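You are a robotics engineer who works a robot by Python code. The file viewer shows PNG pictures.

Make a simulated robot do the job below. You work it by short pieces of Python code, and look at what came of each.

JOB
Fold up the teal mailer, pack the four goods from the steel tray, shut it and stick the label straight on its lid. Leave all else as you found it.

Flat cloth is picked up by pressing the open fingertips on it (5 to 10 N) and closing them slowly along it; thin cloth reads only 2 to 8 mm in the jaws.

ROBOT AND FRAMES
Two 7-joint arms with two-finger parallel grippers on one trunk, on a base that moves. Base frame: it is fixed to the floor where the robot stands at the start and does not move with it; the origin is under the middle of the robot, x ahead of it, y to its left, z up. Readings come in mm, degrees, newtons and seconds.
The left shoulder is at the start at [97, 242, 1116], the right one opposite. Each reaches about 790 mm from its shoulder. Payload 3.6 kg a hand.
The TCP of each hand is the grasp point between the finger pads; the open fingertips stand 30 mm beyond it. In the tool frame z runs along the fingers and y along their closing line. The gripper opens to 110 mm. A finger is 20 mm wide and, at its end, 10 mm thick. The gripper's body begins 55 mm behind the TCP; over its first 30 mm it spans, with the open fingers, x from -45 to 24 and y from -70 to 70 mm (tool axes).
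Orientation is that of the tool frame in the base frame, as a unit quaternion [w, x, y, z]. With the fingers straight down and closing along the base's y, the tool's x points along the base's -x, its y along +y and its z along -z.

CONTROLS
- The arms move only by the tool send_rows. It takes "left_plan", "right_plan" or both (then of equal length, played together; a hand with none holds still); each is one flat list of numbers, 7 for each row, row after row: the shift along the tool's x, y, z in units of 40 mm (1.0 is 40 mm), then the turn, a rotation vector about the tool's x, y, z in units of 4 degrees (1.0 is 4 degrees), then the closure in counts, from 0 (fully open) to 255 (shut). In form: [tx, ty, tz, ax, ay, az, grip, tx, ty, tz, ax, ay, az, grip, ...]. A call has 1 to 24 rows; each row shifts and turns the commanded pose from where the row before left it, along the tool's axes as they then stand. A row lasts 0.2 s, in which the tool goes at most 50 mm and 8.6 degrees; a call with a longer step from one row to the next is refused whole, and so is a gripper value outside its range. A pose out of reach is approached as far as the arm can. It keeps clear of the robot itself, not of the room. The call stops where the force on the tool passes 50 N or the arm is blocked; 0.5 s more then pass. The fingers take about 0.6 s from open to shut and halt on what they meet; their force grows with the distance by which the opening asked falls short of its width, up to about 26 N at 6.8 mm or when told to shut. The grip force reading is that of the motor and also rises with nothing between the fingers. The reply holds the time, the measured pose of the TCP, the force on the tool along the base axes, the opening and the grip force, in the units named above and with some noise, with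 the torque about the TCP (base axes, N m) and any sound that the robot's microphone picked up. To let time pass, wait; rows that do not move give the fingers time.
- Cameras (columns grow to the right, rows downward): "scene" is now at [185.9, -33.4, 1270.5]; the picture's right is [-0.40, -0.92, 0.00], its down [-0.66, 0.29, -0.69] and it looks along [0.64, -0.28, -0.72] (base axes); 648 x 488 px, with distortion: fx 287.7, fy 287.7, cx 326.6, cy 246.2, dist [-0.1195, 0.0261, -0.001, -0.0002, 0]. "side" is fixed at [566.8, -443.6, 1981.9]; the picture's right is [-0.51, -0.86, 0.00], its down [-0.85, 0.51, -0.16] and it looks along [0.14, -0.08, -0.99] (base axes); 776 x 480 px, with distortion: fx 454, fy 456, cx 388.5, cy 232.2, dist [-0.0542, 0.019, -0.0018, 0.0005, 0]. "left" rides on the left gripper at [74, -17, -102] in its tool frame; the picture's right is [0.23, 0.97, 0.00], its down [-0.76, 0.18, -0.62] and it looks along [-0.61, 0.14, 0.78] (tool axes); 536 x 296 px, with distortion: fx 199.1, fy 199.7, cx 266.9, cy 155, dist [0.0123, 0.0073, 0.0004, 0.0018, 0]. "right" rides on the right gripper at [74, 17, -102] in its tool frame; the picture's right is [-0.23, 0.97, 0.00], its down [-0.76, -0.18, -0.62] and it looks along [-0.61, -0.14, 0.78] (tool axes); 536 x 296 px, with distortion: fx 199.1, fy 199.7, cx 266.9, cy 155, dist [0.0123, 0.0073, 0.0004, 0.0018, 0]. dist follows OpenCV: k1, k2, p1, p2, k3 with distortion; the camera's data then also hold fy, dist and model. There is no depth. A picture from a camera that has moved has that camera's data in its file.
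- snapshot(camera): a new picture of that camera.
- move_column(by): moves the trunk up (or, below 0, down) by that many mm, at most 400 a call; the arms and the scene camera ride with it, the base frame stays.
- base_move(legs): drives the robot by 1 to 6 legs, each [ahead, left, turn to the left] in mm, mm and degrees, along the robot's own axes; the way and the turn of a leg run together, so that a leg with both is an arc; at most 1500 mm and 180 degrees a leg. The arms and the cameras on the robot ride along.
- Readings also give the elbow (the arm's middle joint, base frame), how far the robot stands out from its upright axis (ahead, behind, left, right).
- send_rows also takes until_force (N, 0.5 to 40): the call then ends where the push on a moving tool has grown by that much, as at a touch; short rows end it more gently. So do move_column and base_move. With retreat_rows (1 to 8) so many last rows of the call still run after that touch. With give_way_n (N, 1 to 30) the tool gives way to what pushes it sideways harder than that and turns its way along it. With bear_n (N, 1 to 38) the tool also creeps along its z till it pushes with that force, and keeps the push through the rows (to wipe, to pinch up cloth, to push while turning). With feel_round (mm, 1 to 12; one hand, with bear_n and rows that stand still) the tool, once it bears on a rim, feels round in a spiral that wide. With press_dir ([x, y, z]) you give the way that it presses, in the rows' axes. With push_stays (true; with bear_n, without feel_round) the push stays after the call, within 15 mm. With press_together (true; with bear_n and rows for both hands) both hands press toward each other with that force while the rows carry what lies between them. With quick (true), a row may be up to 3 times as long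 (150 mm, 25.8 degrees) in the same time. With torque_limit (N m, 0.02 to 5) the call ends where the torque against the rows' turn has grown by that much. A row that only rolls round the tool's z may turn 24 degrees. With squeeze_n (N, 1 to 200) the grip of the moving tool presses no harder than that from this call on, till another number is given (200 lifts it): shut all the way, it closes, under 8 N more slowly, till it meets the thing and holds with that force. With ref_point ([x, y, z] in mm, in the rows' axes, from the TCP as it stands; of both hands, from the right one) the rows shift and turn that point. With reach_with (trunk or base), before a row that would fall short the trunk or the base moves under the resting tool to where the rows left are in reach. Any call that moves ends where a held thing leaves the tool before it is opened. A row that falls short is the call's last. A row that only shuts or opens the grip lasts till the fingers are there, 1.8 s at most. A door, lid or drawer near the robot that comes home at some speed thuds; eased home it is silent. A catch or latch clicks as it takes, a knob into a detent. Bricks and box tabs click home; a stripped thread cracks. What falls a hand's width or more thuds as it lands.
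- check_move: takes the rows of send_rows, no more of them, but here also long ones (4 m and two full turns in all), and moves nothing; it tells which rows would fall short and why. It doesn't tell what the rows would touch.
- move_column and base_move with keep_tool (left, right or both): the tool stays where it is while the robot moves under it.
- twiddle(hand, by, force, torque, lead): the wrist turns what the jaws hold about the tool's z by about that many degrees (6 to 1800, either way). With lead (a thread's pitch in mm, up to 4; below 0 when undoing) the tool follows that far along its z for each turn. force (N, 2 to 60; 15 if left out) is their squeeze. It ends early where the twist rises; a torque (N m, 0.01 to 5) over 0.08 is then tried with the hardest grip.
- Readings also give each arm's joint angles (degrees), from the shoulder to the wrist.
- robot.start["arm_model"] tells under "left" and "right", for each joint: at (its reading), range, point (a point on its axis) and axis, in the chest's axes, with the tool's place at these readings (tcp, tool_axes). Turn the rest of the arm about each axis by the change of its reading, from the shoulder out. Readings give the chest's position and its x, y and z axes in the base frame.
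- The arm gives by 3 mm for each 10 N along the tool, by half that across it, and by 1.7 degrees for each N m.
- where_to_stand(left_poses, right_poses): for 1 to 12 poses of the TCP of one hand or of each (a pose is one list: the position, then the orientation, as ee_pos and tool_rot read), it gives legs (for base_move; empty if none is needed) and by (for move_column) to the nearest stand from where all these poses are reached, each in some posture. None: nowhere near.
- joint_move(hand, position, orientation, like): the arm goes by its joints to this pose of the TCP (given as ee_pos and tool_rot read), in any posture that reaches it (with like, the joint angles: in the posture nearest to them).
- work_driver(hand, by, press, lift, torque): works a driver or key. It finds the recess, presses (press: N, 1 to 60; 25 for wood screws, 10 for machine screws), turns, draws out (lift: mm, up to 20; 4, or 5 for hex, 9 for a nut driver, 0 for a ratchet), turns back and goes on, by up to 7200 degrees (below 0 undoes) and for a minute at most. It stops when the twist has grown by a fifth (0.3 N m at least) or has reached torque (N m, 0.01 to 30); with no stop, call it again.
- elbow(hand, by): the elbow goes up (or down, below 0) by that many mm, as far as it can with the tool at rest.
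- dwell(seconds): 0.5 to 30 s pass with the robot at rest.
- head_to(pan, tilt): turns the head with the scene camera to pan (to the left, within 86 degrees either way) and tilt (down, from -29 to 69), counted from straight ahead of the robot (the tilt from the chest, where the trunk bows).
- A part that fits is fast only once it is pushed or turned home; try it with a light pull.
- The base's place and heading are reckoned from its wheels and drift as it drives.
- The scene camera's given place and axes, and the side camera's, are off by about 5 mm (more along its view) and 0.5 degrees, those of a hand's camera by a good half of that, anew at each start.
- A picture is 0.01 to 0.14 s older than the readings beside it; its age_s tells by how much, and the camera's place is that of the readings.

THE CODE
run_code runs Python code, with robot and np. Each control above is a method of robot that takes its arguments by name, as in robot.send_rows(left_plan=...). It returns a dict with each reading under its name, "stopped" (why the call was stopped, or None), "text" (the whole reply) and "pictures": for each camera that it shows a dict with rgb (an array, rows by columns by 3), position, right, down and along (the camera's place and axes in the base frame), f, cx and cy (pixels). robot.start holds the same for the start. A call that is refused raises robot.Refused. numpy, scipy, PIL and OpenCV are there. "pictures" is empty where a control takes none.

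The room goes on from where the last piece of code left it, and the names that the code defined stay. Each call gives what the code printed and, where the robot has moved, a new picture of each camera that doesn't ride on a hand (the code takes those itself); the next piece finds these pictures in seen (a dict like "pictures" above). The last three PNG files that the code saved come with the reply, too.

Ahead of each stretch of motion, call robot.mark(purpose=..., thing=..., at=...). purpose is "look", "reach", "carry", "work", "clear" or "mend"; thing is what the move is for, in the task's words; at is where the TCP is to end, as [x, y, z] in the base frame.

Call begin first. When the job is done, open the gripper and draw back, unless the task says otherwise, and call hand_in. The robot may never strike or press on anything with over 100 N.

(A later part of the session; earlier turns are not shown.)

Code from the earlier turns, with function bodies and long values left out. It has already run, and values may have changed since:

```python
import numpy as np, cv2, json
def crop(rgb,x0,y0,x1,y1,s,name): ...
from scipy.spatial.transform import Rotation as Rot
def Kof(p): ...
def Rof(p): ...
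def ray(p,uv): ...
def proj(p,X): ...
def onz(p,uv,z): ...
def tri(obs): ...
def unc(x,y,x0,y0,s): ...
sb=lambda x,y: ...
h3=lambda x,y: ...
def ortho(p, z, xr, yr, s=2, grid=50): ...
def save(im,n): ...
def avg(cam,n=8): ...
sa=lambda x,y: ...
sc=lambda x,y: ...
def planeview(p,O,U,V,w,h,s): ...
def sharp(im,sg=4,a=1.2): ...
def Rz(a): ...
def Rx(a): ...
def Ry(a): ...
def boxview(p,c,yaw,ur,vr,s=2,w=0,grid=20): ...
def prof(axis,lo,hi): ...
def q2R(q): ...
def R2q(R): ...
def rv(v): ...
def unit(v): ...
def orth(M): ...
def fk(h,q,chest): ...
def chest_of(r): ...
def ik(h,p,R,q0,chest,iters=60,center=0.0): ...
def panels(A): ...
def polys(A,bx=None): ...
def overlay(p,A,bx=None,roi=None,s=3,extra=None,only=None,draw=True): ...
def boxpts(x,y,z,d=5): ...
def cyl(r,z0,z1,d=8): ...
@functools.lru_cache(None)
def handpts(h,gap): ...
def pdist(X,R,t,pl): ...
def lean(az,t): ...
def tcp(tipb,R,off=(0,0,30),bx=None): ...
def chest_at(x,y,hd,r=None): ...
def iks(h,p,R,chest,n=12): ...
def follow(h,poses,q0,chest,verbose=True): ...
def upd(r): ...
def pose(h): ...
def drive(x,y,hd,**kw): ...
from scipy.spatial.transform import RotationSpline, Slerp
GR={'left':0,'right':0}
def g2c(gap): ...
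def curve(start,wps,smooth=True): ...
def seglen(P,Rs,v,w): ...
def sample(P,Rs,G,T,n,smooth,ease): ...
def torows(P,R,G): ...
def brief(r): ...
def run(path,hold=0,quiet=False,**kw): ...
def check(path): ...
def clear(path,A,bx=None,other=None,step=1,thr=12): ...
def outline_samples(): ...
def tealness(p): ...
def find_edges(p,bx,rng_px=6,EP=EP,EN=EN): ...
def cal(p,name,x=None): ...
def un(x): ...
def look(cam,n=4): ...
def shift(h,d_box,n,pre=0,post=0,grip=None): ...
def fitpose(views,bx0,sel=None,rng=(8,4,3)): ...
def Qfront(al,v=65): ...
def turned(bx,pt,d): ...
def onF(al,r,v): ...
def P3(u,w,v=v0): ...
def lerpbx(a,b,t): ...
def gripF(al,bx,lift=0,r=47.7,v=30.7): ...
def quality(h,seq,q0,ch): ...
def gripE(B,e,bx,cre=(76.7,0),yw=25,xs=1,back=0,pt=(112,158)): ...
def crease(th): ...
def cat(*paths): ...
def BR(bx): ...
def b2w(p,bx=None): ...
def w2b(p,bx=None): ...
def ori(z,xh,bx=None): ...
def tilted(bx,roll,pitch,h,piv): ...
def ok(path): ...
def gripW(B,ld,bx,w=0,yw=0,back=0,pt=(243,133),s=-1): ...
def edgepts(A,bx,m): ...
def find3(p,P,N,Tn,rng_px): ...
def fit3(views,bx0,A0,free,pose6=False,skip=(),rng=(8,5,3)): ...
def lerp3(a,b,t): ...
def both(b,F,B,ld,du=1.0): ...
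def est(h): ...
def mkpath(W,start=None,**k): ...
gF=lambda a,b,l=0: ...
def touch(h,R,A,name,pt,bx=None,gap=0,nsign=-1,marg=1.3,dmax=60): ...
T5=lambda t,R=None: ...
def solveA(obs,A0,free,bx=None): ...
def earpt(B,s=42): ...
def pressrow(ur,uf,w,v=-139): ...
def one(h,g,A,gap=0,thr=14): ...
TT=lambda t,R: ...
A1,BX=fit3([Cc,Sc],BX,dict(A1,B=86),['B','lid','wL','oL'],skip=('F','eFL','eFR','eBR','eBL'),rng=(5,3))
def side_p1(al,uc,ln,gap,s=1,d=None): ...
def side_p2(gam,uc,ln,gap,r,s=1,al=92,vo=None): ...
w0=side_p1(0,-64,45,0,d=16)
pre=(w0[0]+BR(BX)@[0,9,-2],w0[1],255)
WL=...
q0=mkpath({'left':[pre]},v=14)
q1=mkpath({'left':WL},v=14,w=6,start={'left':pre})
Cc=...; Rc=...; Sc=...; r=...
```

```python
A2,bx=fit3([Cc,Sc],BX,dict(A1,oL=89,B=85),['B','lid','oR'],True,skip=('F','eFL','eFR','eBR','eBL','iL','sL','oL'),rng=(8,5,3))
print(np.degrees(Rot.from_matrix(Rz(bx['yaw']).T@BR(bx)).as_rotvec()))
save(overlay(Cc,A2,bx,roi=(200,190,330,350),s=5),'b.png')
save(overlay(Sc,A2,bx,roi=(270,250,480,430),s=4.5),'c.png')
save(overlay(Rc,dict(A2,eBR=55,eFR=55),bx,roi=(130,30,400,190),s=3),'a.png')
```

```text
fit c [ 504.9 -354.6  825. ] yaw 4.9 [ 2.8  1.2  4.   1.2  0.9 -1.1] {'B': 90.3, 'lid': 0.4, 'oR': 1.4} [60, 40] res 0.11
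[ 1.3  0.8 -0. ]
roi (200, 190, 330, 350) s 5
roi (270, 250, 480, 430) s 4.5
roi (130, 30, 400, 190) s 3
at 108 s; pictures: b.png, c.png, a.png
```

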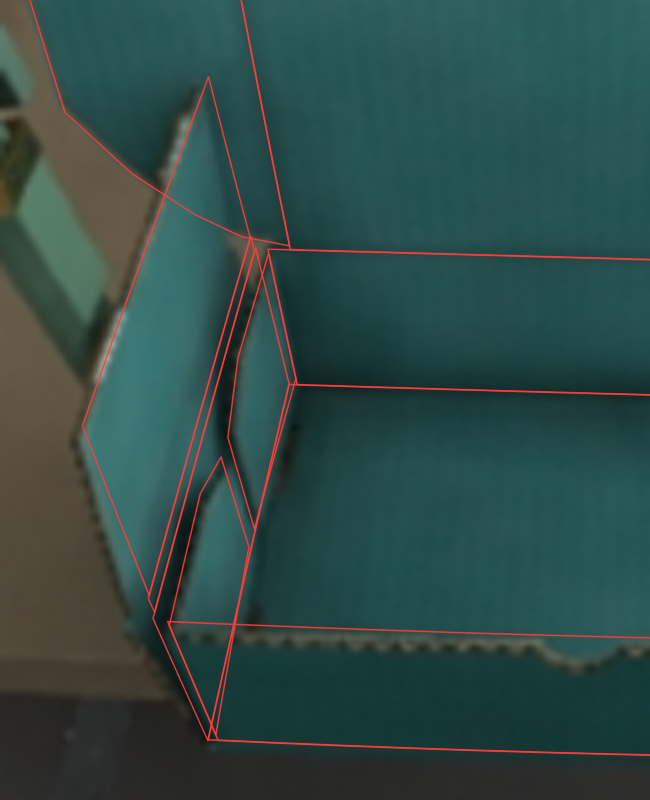

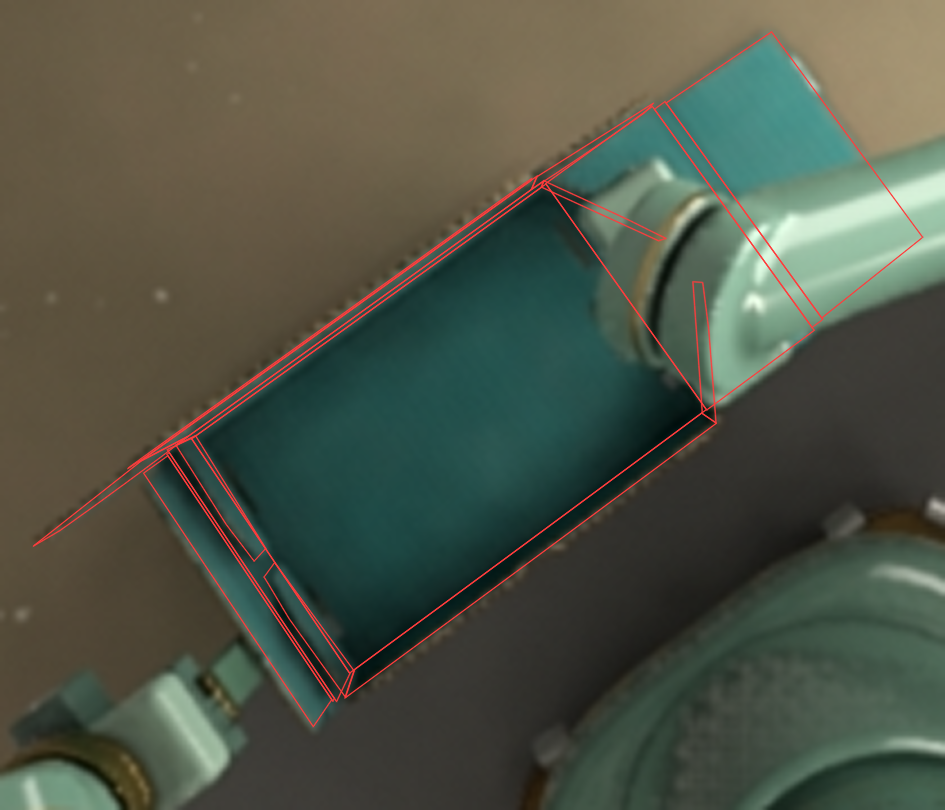

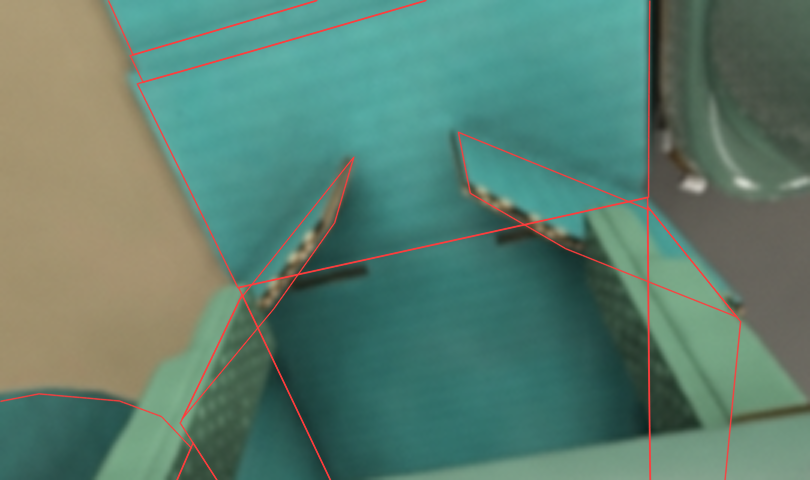

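```python
BX={'c':np.array([504.,-355.3,821.]),'yaw':4.9}
WL=[side_p2(8,-17,8,80,51),side_p2(28,-13,5,80,50),side_p2(48,-9,2,80,51),side_p2(68,-6,0,80,53),side_p2(86,-5,0,80,55),side_p2(102,-5,0,0,50,vo=140,al=91),side_p2(116,-5,0,0,52,vo=132,al=90)]
for w in WL: print(w2b(w[0]+w[1][:,2]*30),110*(1-w[2]/255))
q=mkpath({'left':WL},v=8,w=4)
clear(q,dict(A1,B=89,lid=0,oL=90,sL=90,iL=90),thr=16)
if ok(q):
    robot.mark(purpose='work',thing='left inner wall of the teal mailer',at=WL[-1][0].tolist())
    r=run(q,hold=2)
    Cc,Sc,Lc,Rc=look('scene',3),look('side',3),look('left',2),look('right',2)
    A2=dict(A1,oL=90,sL=60,iL=56)
    save(overlay(Cc,A2,BX,roi=(200,190,340,350),s=5,only=['oL','sL','iL','F']),'b.png')
    save(overlay(Lc,A2,BX,roi=(100,0,436,200),s=3,only=['oL','sL','iL','F']),'a.png')
```

```text
[-17.  159.5 125.6] 80.0
[-13.  142.3 121.5] 80.0
[ -9.  126.8 113.4] 80.0
[ -6.  114.6 100.1] 80.0
[ -5.  108.2  83.2] 80.0
[ -5.  102.4  69.3] 75.22471502282427
[-5.  99.7 57. ] 64.66753361955567
near: {('l', 'fing', 'eFL'): (12.0, 16), ('l', 'fing', 'eBL'): (12.0, 16), ('l', 'fing', 'oL'): (11.2, 16), ('l', 'fing', 'sL'): (11.2, 16)}
rows 16 check: every row is in reach
t=111.5 stopped=None
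 l tcp [ 490.4 -259.4  910. ] tip(box) [-5.2 96.5 59. ] F(box) [0.8 0.1 2.1] gap 64.4 gf 0.2 q [ 112   31 -105  106  123  -93  101]
 r tcp [ 516.  -497.1  921.6] tip(box) [  -0.1 -142.1   70.6] F(box) [-1.6  0.4 13.9] gap 82.2 gf 0.0 q [  84   32  -67  107  128 -135   32]
 | left_mean force: [0.98, -0.22, 0.93]
 | right_mean force: [-1.75, -0.58, 13.33]
 | left joints allow a turn about the tool's z of: [310.0, -100.0]
roi (200, 190, 340, 350) s 5
roi (100, 0, 436, 200) s 3
at 112 s; pictures: scene, side, b.png, a.png
```

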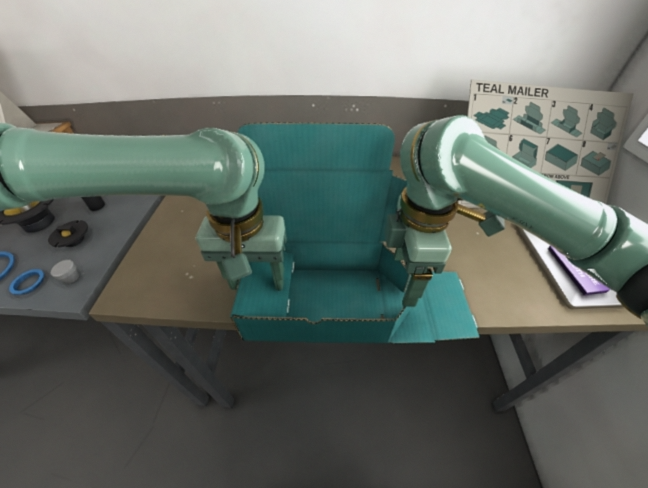

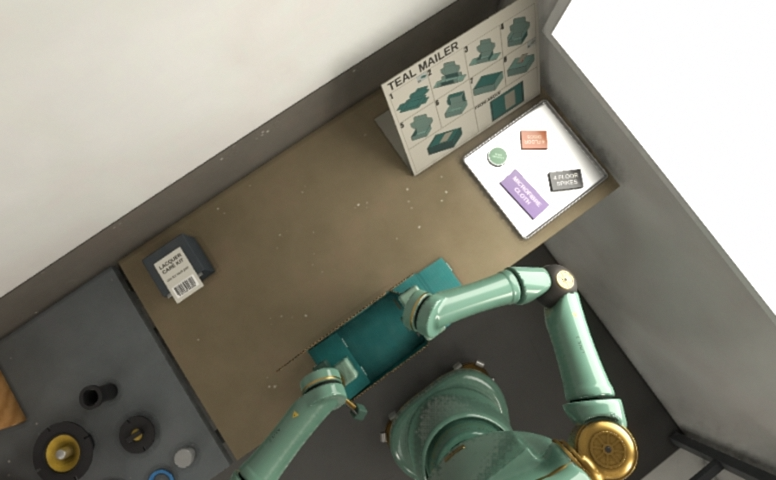

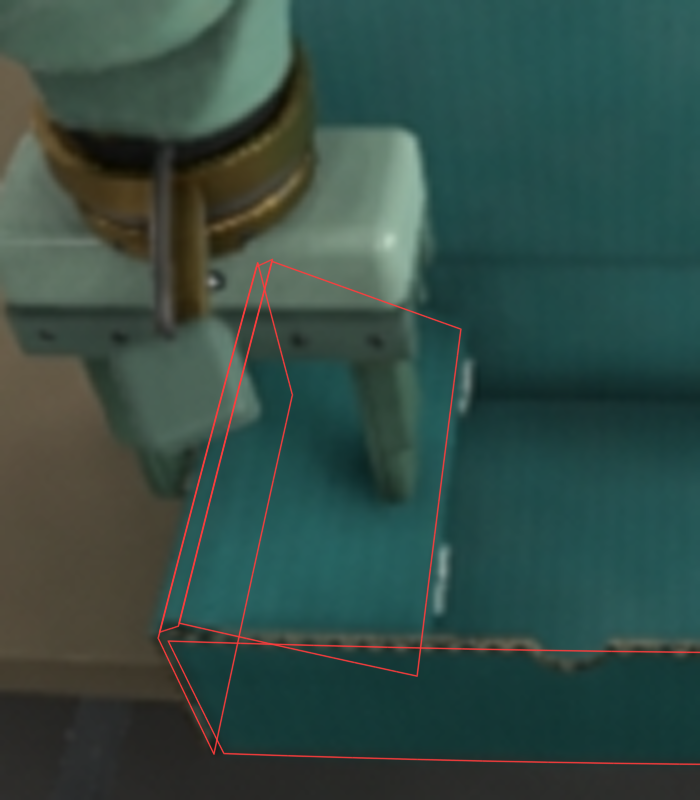

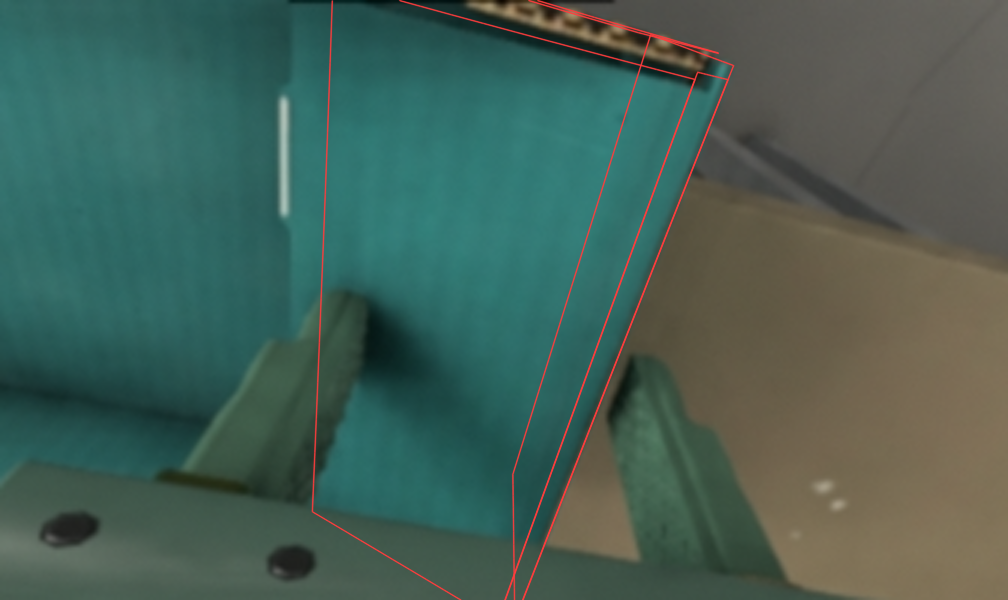

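```python
WL=[side_p2(g,-4,0,0,r_,vo=vo,al=90) for g,r_,vo in [(130,54,126),(145,55,123.5),(160,55,122),(170,54,122),(180,53,121.5)]]
for w in WL: print(w2b(w[0]+w[1][:,2]*30),110*(1-w[2]/255))
q=mkpath({'left':WL},v=4.5,w=4)
if ok(q):
    robot.mark(purpose='work',thing='left inner wall of the teal mailer',at=WL[-1][0].tolist())
    r=run(q,hold=3)
    Cc,Sc,Lc,Rc=look('scene',3),look('side',3),look('left',2),look('right',2)
    A2=dict(A1,oL=90,sL=90,iL=90)
    save(overlay(Cc,A2,BX,roi=(200,190,340,350),s=5,draw=False),'b.png')
    save(overlay(Lc,A2,BX,roi=(100,0,436,200),s=3,only=['oL','sL','iL','F']),'a.png')
```

```text
[-4.  99.  44.2] 53.99933222379217
[ -4.  102.4  32.6] 42.26447878749491
[ -4.  107.8  24.8] 28.418766437525015
[ -4.  112.4  22.4] 19.128711908618182
[ -4.  116.9  21.7] 9.299999999999994
rows 11 check: every row is in reach
t=114.4 stopped=None
 l tcp [ 490.8 -242.6  878.3] tip(box) [ -3.5 112.8  27.3] F(box) [ 0.5 -8.8 14.3] gap 21.2 gf 22.4 q [ 108   34 -105  107  118  -90   98]
 r tcp [ 517.  -498.1  921.2] tip(box) [   0.7 -143.2   70.2] F(box) [ 1.7  0.9 12.7] gap 82.8 gf 0.0 q [  84   31  -67  107  128 -135   32]
 | left_mean force: [1.4, -8.9, 14.44]
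 | right_mean force: [1.6, 0.79, 12.24]
 | left joints allow a turn about the tool's z of: [300.0, -100.0]
roi (200, 190, 340, 350) s 5
roi (100, 0, 436, 200) s 3
at 114 s; pictures: scene, side, b.png, a.png
```

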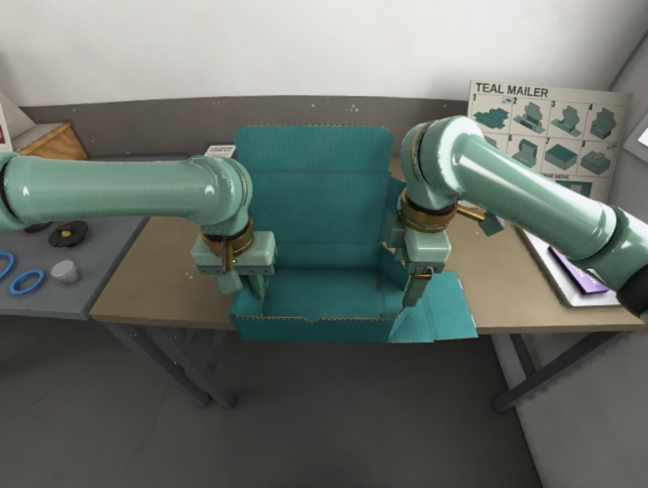

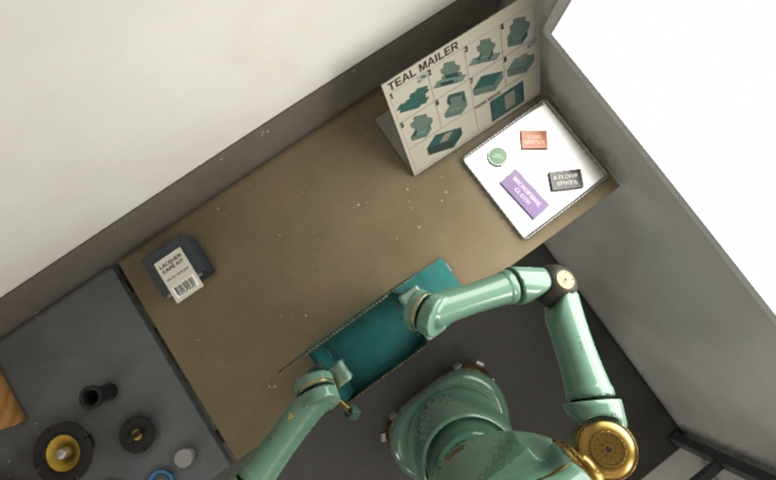

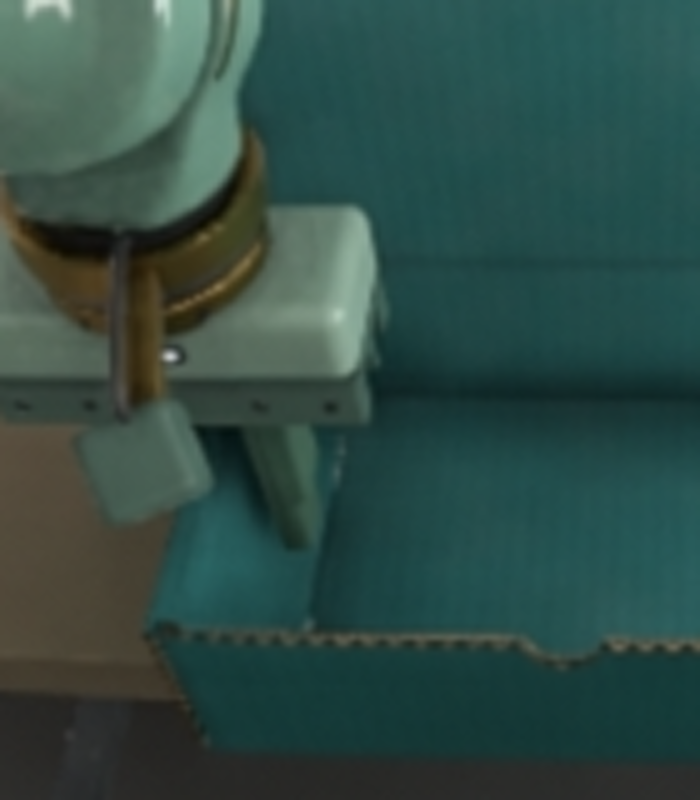

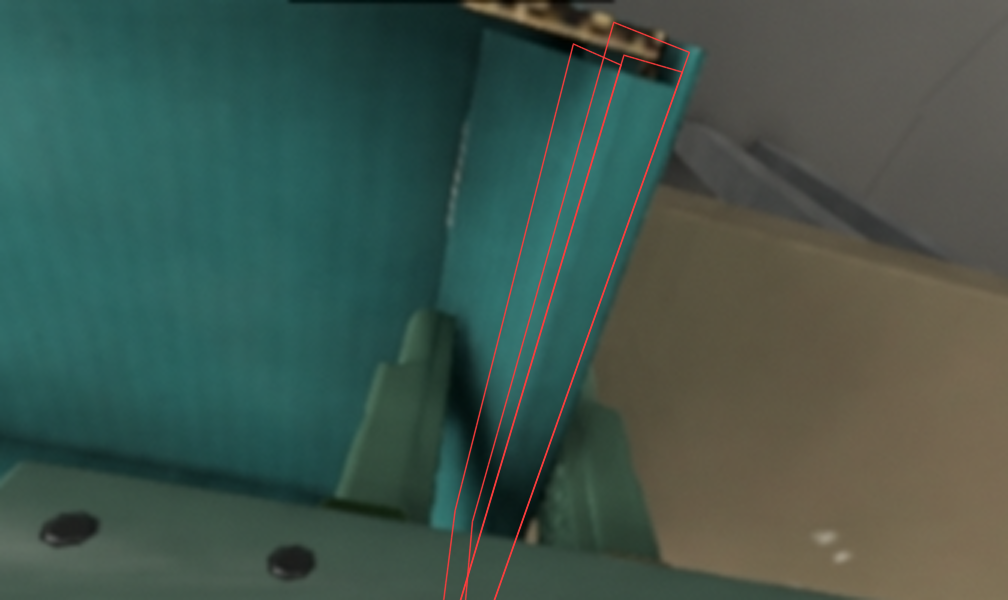

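```python
Lc=look('left',8)
crop(Lc['rgb'],230,0,360,120,8,'a.png')
for uv in [unc(483,30,100,0,3),unc(440,300,100,0,3),unc(468,120,100,0,3),unc(450,228,100,0,3)]: print(w2b(onz(Lc,uv,822.5)))
for uv in [unc(700,48,100,0,3),unc(672,85,100,0,3),unc(665,35,100,0,3),unc(545,480,100,0,3)]: print(w2b(onz(Lc,uv,896.5)))
print(w2b(Lc['position']))
```

```text
[-69.3  93.8   1.5]
[-6.7 94.9  1.5]
[-52.   93.9   1.5]
[-26.8  94.2   1.5]
[-77.6 121.9  75.5]
[-73.5 120.2  75.5]
[-77.9 117.4  75.5]
[ -9.2 122.4  75.5]
[-78.5  99.7 162.6]
at 114 s; pictures: a.png
```

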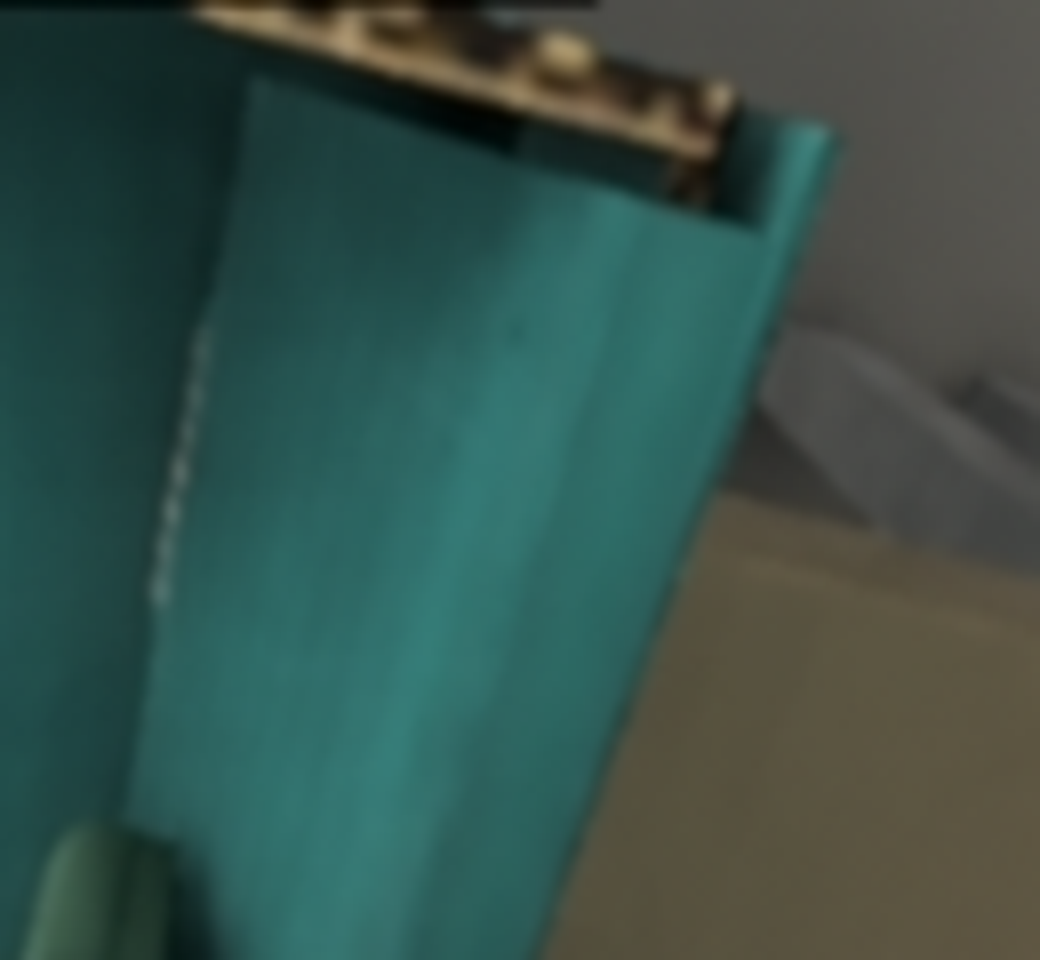

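```python
Rd=ori((0,0,-1),(-1,0,0))
def jaws(vi,vo,w,uc=-4,s=1): return tcp((uc,s*(vi+vo)/2,w),Rd),Rd,g2c(vo-vi)
WL=[jaws(96,125,28),jaws(87,125,24),jaws(86,125,14),jaws(87,125,6.5)]
q=mkpath({'left':WL},v=4)
robot.mark(purpose='mend',thing='left inner wall of the teal mailer',at=WL[-1][0].tolist())
r=run(q,hold=2)
Lc=look('left',4); crop(Lc['rgb'],190,0,380,160,5,'a.png')
```

```text
t=116.5 stopped=None
 l tcp [ 489.8 -247.   855.6] tip(box) [ -5.2 109.8   4.6] F(box) [ 0.6 -0.9  0.6] gap 38.7 gf 1.1 q [ 106   31 -107  105  116  -90  100]
 r tcp [ 516.9 -497.6  920.9] tip(box) [   0.7 -142.7   69.9] F(box) [-1.7 -1.5 12.4] gap 82.5 gf 0.1 q [  84   32  -67  107  128 -135   32]
 | left_mean force: [0.19, -1.03, 0.23]
 | right_mean force: [-0.1, -0.29, 12.62]
 | left joints allow a turn about the tool's z of: [300.0, -90.0]
at 117 s; pictures: scene, side, a.png
```

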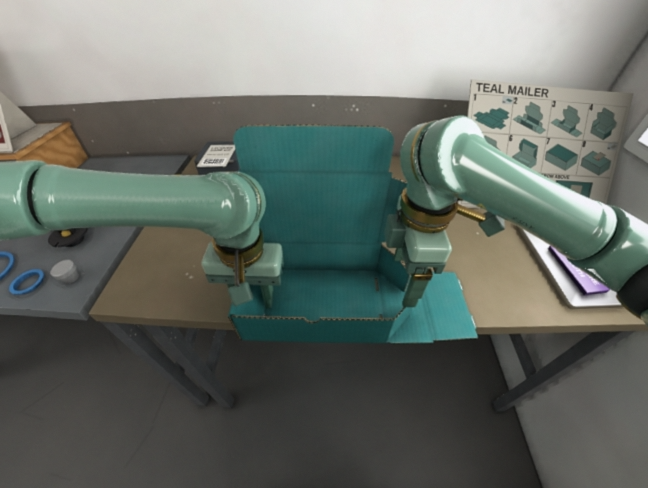

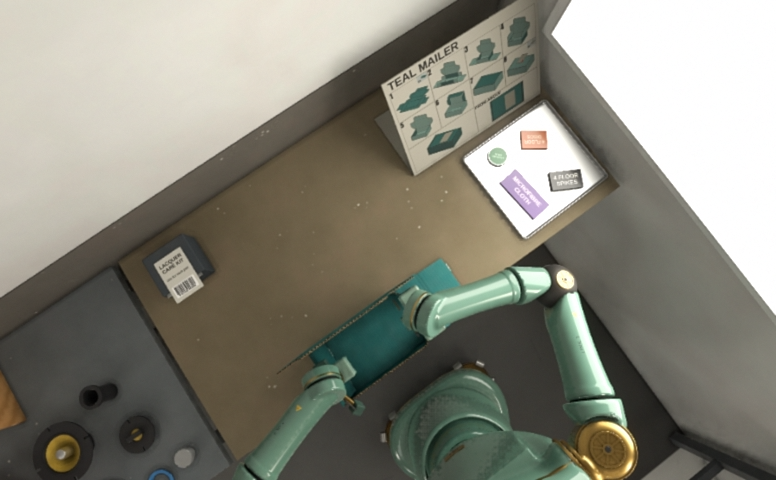

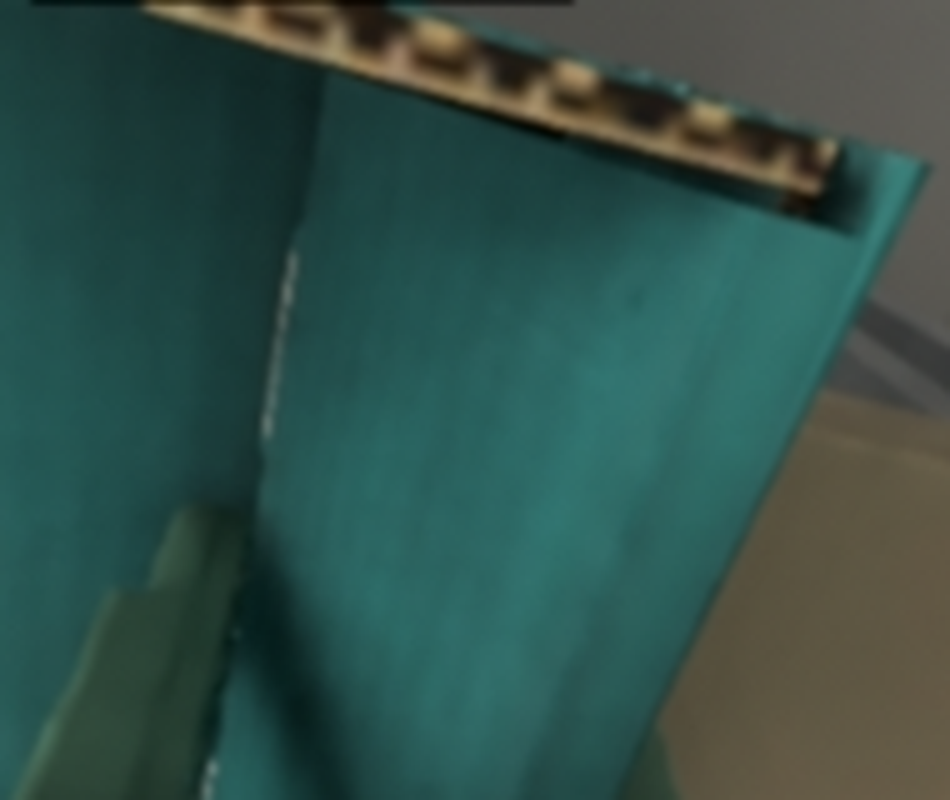

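```python
WL=[jaws(96,123.5,5.2),jaws(104,123,6),jaws(113.5,122,6.5)]
q=mkpath({'left':WL},v=1.2,ease=False,n=8)
robot.mark(purpose='work',thing='left inner wall of the teal mailer',at=WL[-1][0].tolist())
r=run(q,hold=3)
Lc=look('left',4); crop(Lc['rgb'],190,0,380,160,5,'a.png')
```

```text
t=118.8 stopped=None
 l tcp [ 489.4 -237.2  858.2] tip(box) [ -4.5 119.    7.2] F(box) [ 0.1  2.1 -0.5] gap 10.3 gf 9.0 q [ 106   33 -107  106  115  -90   98]
 r tcp [ 517.1 -498.3  920.8] tip(box) [   0.8 -143.5   69.8] F(box) [-0.8 -2.9 12.6] gap 82.4 gf 0.1 q [  84   32  -67  107  128 -135   32]
 | left_mean force: [0.13, 1.86, -0.22]
 | right_mean force: [-0.54, -2.84, 12.67]
 | left joints allow a turn about the tool's z of: [300.0, -90.0]
at 119 s; pictures: scene, side, a.png
```

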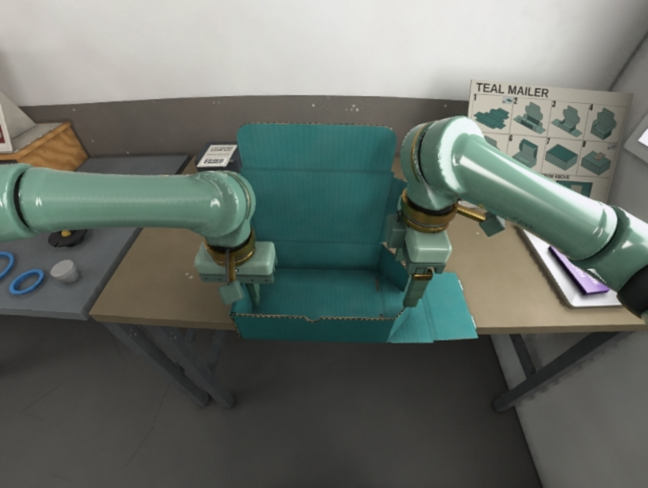

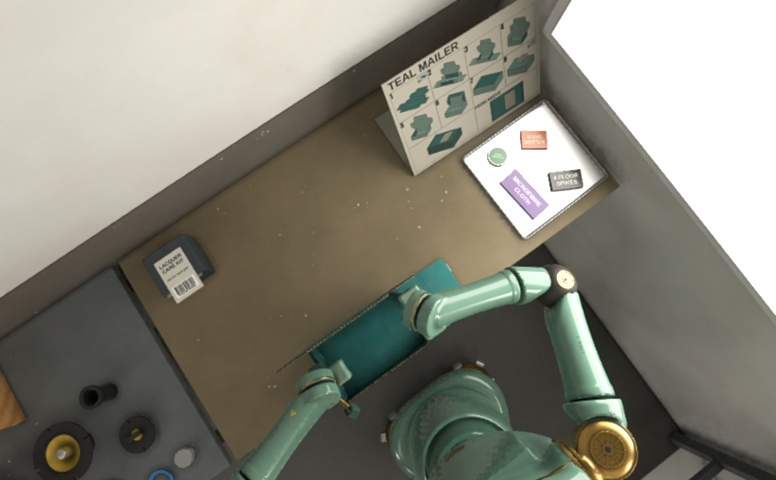

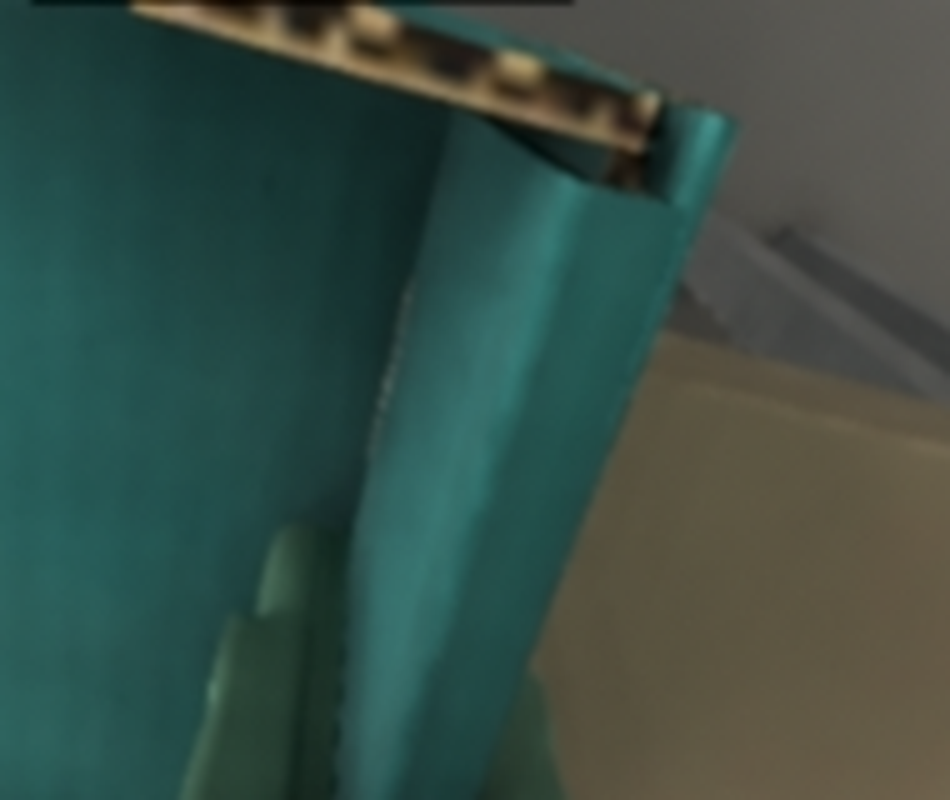

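```python
robot.mark(purpose='work',thing='left inner wall of the teal mailer',at=pose('left')[0].tolist())
GR['left']=255
r=upd(robot.send_rows(left_plan=[0,0,0,0,0,0,255]*3)); brief(r); print(list(r.keys()))
Lc=look('left',6); crop(Lc['rgb'],240,0,350,130,7,'a.png')
Cc=look('scene',8); crop(Cc['rgb'],220,230,290,345,8,'b.png')
for uv in [unc(452,110,190,0,5),unc(412,280,190,0,5),unc(370,465,190,0,5)]: print(w2b(onz(Lc,uv,822.5)))
for uv in [unc(738,122,190,0,5),unc(585,180,190,0,5),unc(530,660,190,0,5)]: print(w2b(onz(Lc,uv,897)))
```

```text
t=119.8 stopped=None
 l tcp [ 491.2 -237.6  857. ] tip(box) [ -2.6 118.7   6. ] F(box) [-0.1  3.8 -0.4] gap 8.9 gf 25.8 q [ 106   33 -107  106  115  -90   99]
 r tcp [ 517.2 -498.1  920.8] tip(box) [   1.  -143.3   69.8] F(box) [-0.1 -2.9 12.8] gap 82.4 gf 0.1 q [  84   32  -67  107  128 -135   32]
 | left_mean force: [-0.35, 3.27, -0.08]
 | right_mean force: [-0.5, -3.01, 12.49]
 | left joints allow a turn about the tool's z of: [300.0, -90.0]
['stopped', 'text', 'clock', 'left_ee_pos', 'left_tool_rot', 'left_force', 'left_mean force', 'left_wrist_torque', 'left_finger_gap', 'left_finger_force', 'left_joint angles', 'left_elbow', 'right_ee_pos', 'right_tool_rot', 'right_force', 'right_mean force', 'right_still pressing with', 'right_wrist_torque', 'right_finger_gap', 'right_finger_force', 'right_joint angles', 'right_elbow', "left joints allow a turn about the tool's z of", 'trunk travel left (down, up)', 'robot x, y, heading', 'stands out', 'chest position', 'chest axes', 'head pan, tilt', 'pictures']
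[-66.6 112.8   1.5]
[-48.  112.7   1.5]
[-23.1 112.8   1.5]
[-75.4 122.1  76. ]
[-70.9 114.8  76. ]
[-39.6 122.   76. ]
at 120 s; pictures: scene, side, a.png, b.png
```

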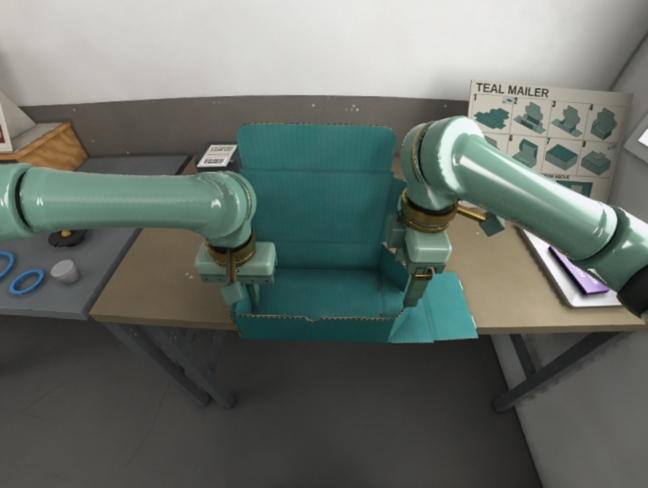

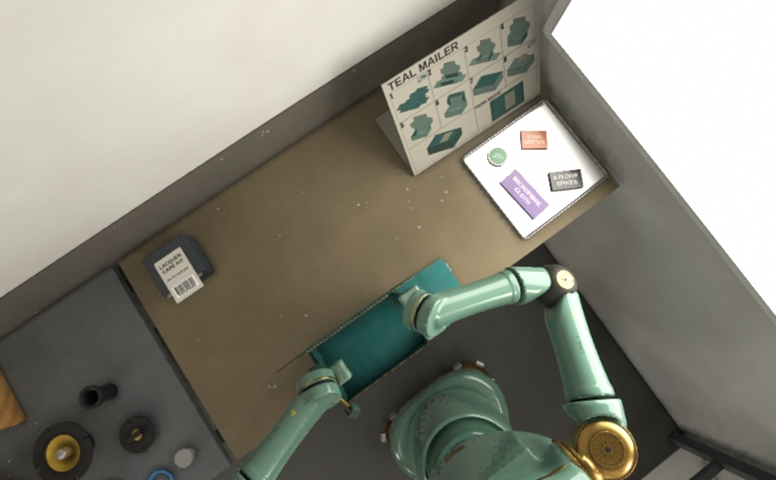

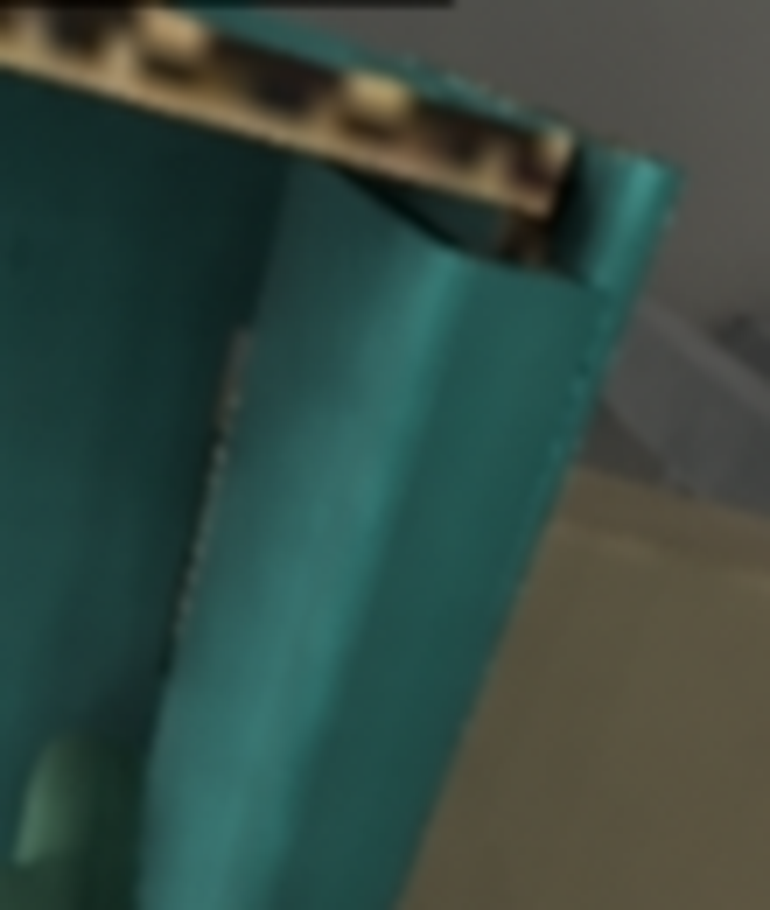

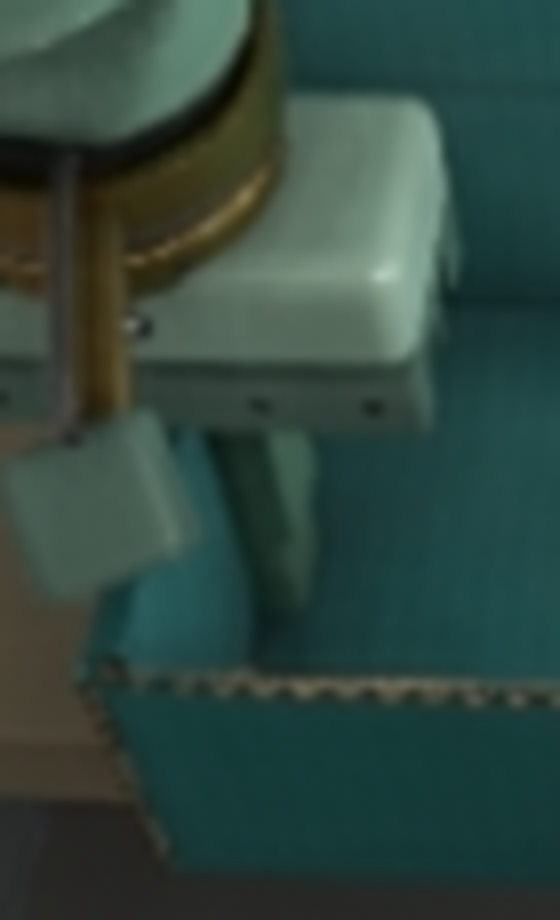

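```python
GR['left']=round(g2c(20))
r=upd(robot.send_rows(left_plan=[0,0,0,0,0,0,GR['left']]*3)); print(r['text'])
Lc=look('left',6); crop(Lc['rgb'],220,0,360,130,6,'a.png')
```

```text
clock: 120.8
left_ee_pos: [490.2, -237.5, 858.1]
left_tool_rot: [0.001, -0.044, 0.999, 0.001]
left_force: [-0.3, -0.2, -1.2]
left_mean force: [-0.14, 0.45, -0.12]
left_wrist_torque: [0.04, 0.03, 0.04]
left_finger_gap: 19.5
left_finger_force: 0.1
left_joint angles: [105.6, 33.2, -106.6, 105.9, 114.8, -89.5, 98.3]
left_elbow: [353.7, 6.6, 1122.1]
right_ee_pos: [517.2, -498.1, 920.9]
right_tool_rot: [-0.002, 0.734, -0.679, -0.002]
right_force: [-0.9, -0.6, 12.7]
right_mean force: [-0.32, -2.31, 12.68]
right_still pressing with: 13
right_wrist_torque: [0.0, 0.03, -0.02]
right_finger_gap: 82.4
right_finger_force: 0.1
right_joint angles: [83.7, 31.5, -67.4, 106.8, 128.2, -134.8, 31.7]
right_elbow: [423.2, -763.1, 1036.6]
left joints allow a turn about the tool's z of: [300.0, -90.0]
trunk travel left (down, up): [-234.0, 529.0]
robot x, y, heading: [20.7, -416.4, 5.4]
stands out: [544.0, 272.0, 457.0, 451.0]
chest position: [97.1, -409.5, 1119.0]
chest axes: [[0.9723, 0.0942, -0.214], [-0.0965, 0.9953, 0.0], [0.213, 0.0207, 0.9768]]
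head pan, tilt: [0.0, 46.0]
at 121 s; pictures: scene, side, a.png
```

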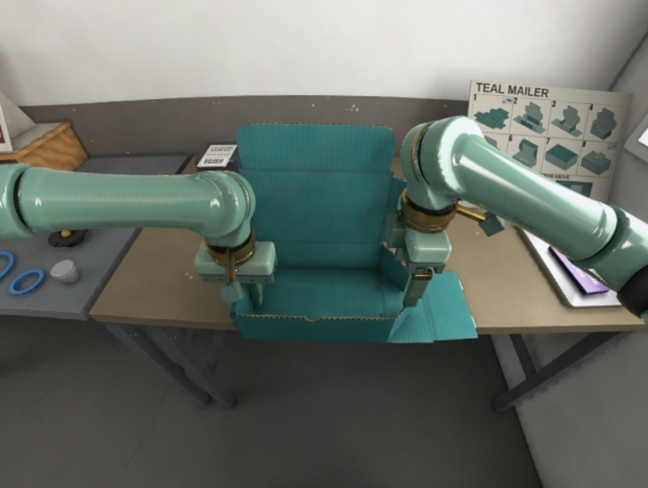

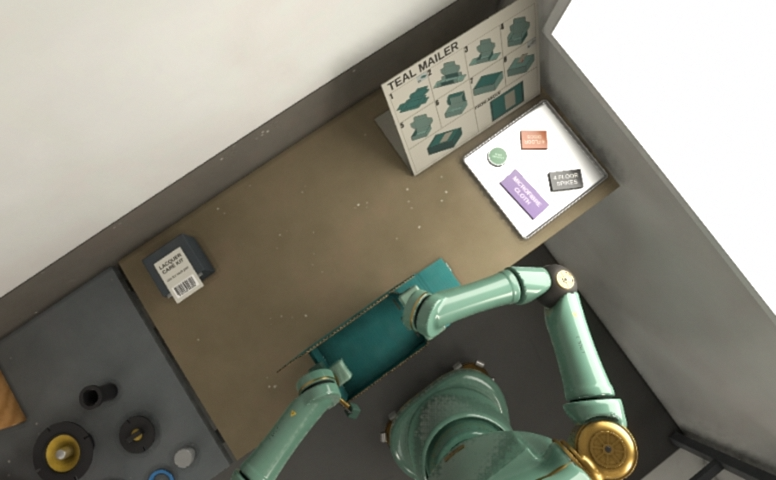

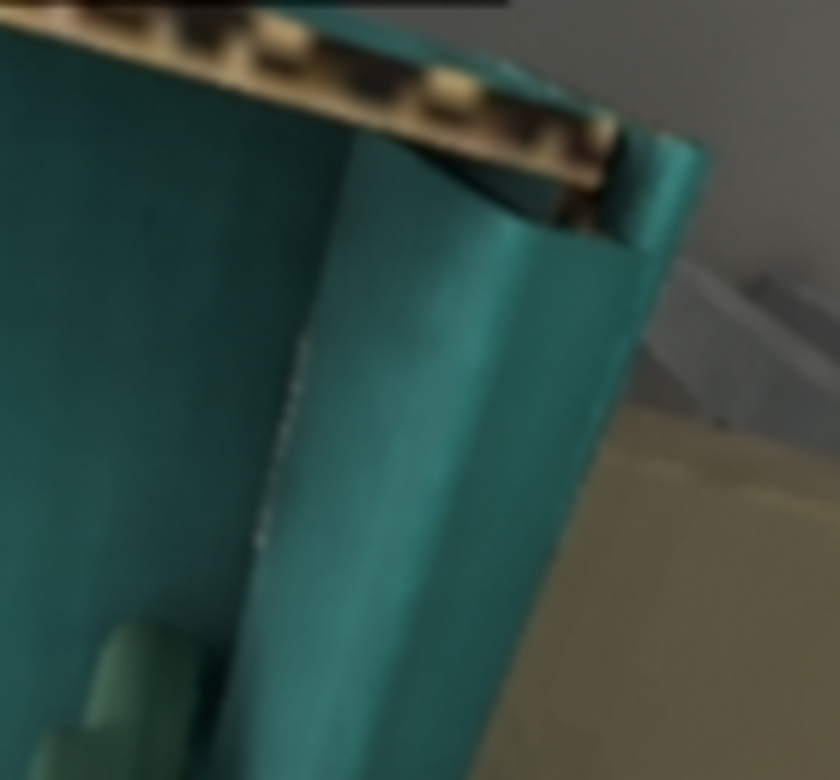

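```python
pl,Rl=pose('left'); pr,Rr=pose('right')
qa=mkpath({'left':[(pl,Rl,255)]},n=2,start={'left':(pl,Rl,255)})
robot.mark(purpose='reach',thing='left wall of the teal mailer',at=pl.tolist())
r=run(qa,quiet=True)
Rv=ori(lean(-100,12),(-1,0,0)); sl=Slerp([0,1],Rot.from_matrix([Rr,Rv]))
pl,Rl=pose('left')
WR=[(pr+[0,0,16],Rr,GR['right']),TT((-30,-165,84),sl(.2).as_matrix())+(255,),TT((-52,-182,62),sl(.35).as_matrix())]
WLf=[(pl,Rl),(pl+[0,0,-.5],Rz(-1.2)@Rl),(pl+[0,0,-1],Rz(-2)@Rl)]
q=mkpath({'right':WR,'left':WLf},v=11,sync=True)
clear({'right':q['right']},dict(A1,B=87,lid=2,eFR=55,eBR=55,oL=90,sL=90,iL=90),thr=10)
if ok(q):
    robot.mark(purpose='reach',thing='right front corner flap of the teal mailer',at=WR[-1][0].tolist())
    r=run(q,hold=1)
    Cc,Sc,Lc,Rc=look('scene',4),look('side',4),look('left',2),look('right',2)
    A1.update(oL=90,sL=90,iL=90,eFL=90,eBL=90,F=87,B=86,eFR=55,eBR=55)
    A1,BX=fit3([Cc,Sc],{'c':np.array([502,-355,821.]),'yaw':2.2},A1,['B','lid','oR'],skip=('F','eFL','eFR','eBR','eBL','iL','sL','oL'),rng=(8,5,3))
    save(overlay(Cc,A1,BX,roi=(200,200,490,350),s=4),'b.png')
```

```text
near: {('r', 'fing', 'eFR'): (0.1, 0), ('r', 'fing', 'eBR'): (0.2, 0)}
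rows 9 check: every row is in reach
t=124.6 stopped=None
 l tcp [ 490.7 -237.6  855. ] tip(box) [ -3.2 118.5   4. ] F(box) [-0.2  0.1 -0.9] gap 8.8 gf 26.2 q [ 105   33 -106  106  114  -90   97]
 r tcp [ 467.7 -543.2  914.4] tip(box) [ -52.9 -181.8   63.5] F(box) [-0.4 -0.5 -0.2] gap 0.0 gf 20.4 q [  83   46  -70  121  126 -122   58]
 | left joints allow a turn about the tool's z of: [300.0, -100.0]
 | right joints allow a turn about the tool's z of: [130.0, -250.0]
fit c [ 503.6 -352.9  821. ] yaw 2.9 [1.6 2.1 0.7] {'B': 88.0, 'lid': 4.0, 'oR': 0.9} [55, 21] res 0.14
roi (200, 200, 490, 350) s 4
at 125 s; pictures: scene, side, b.png
```

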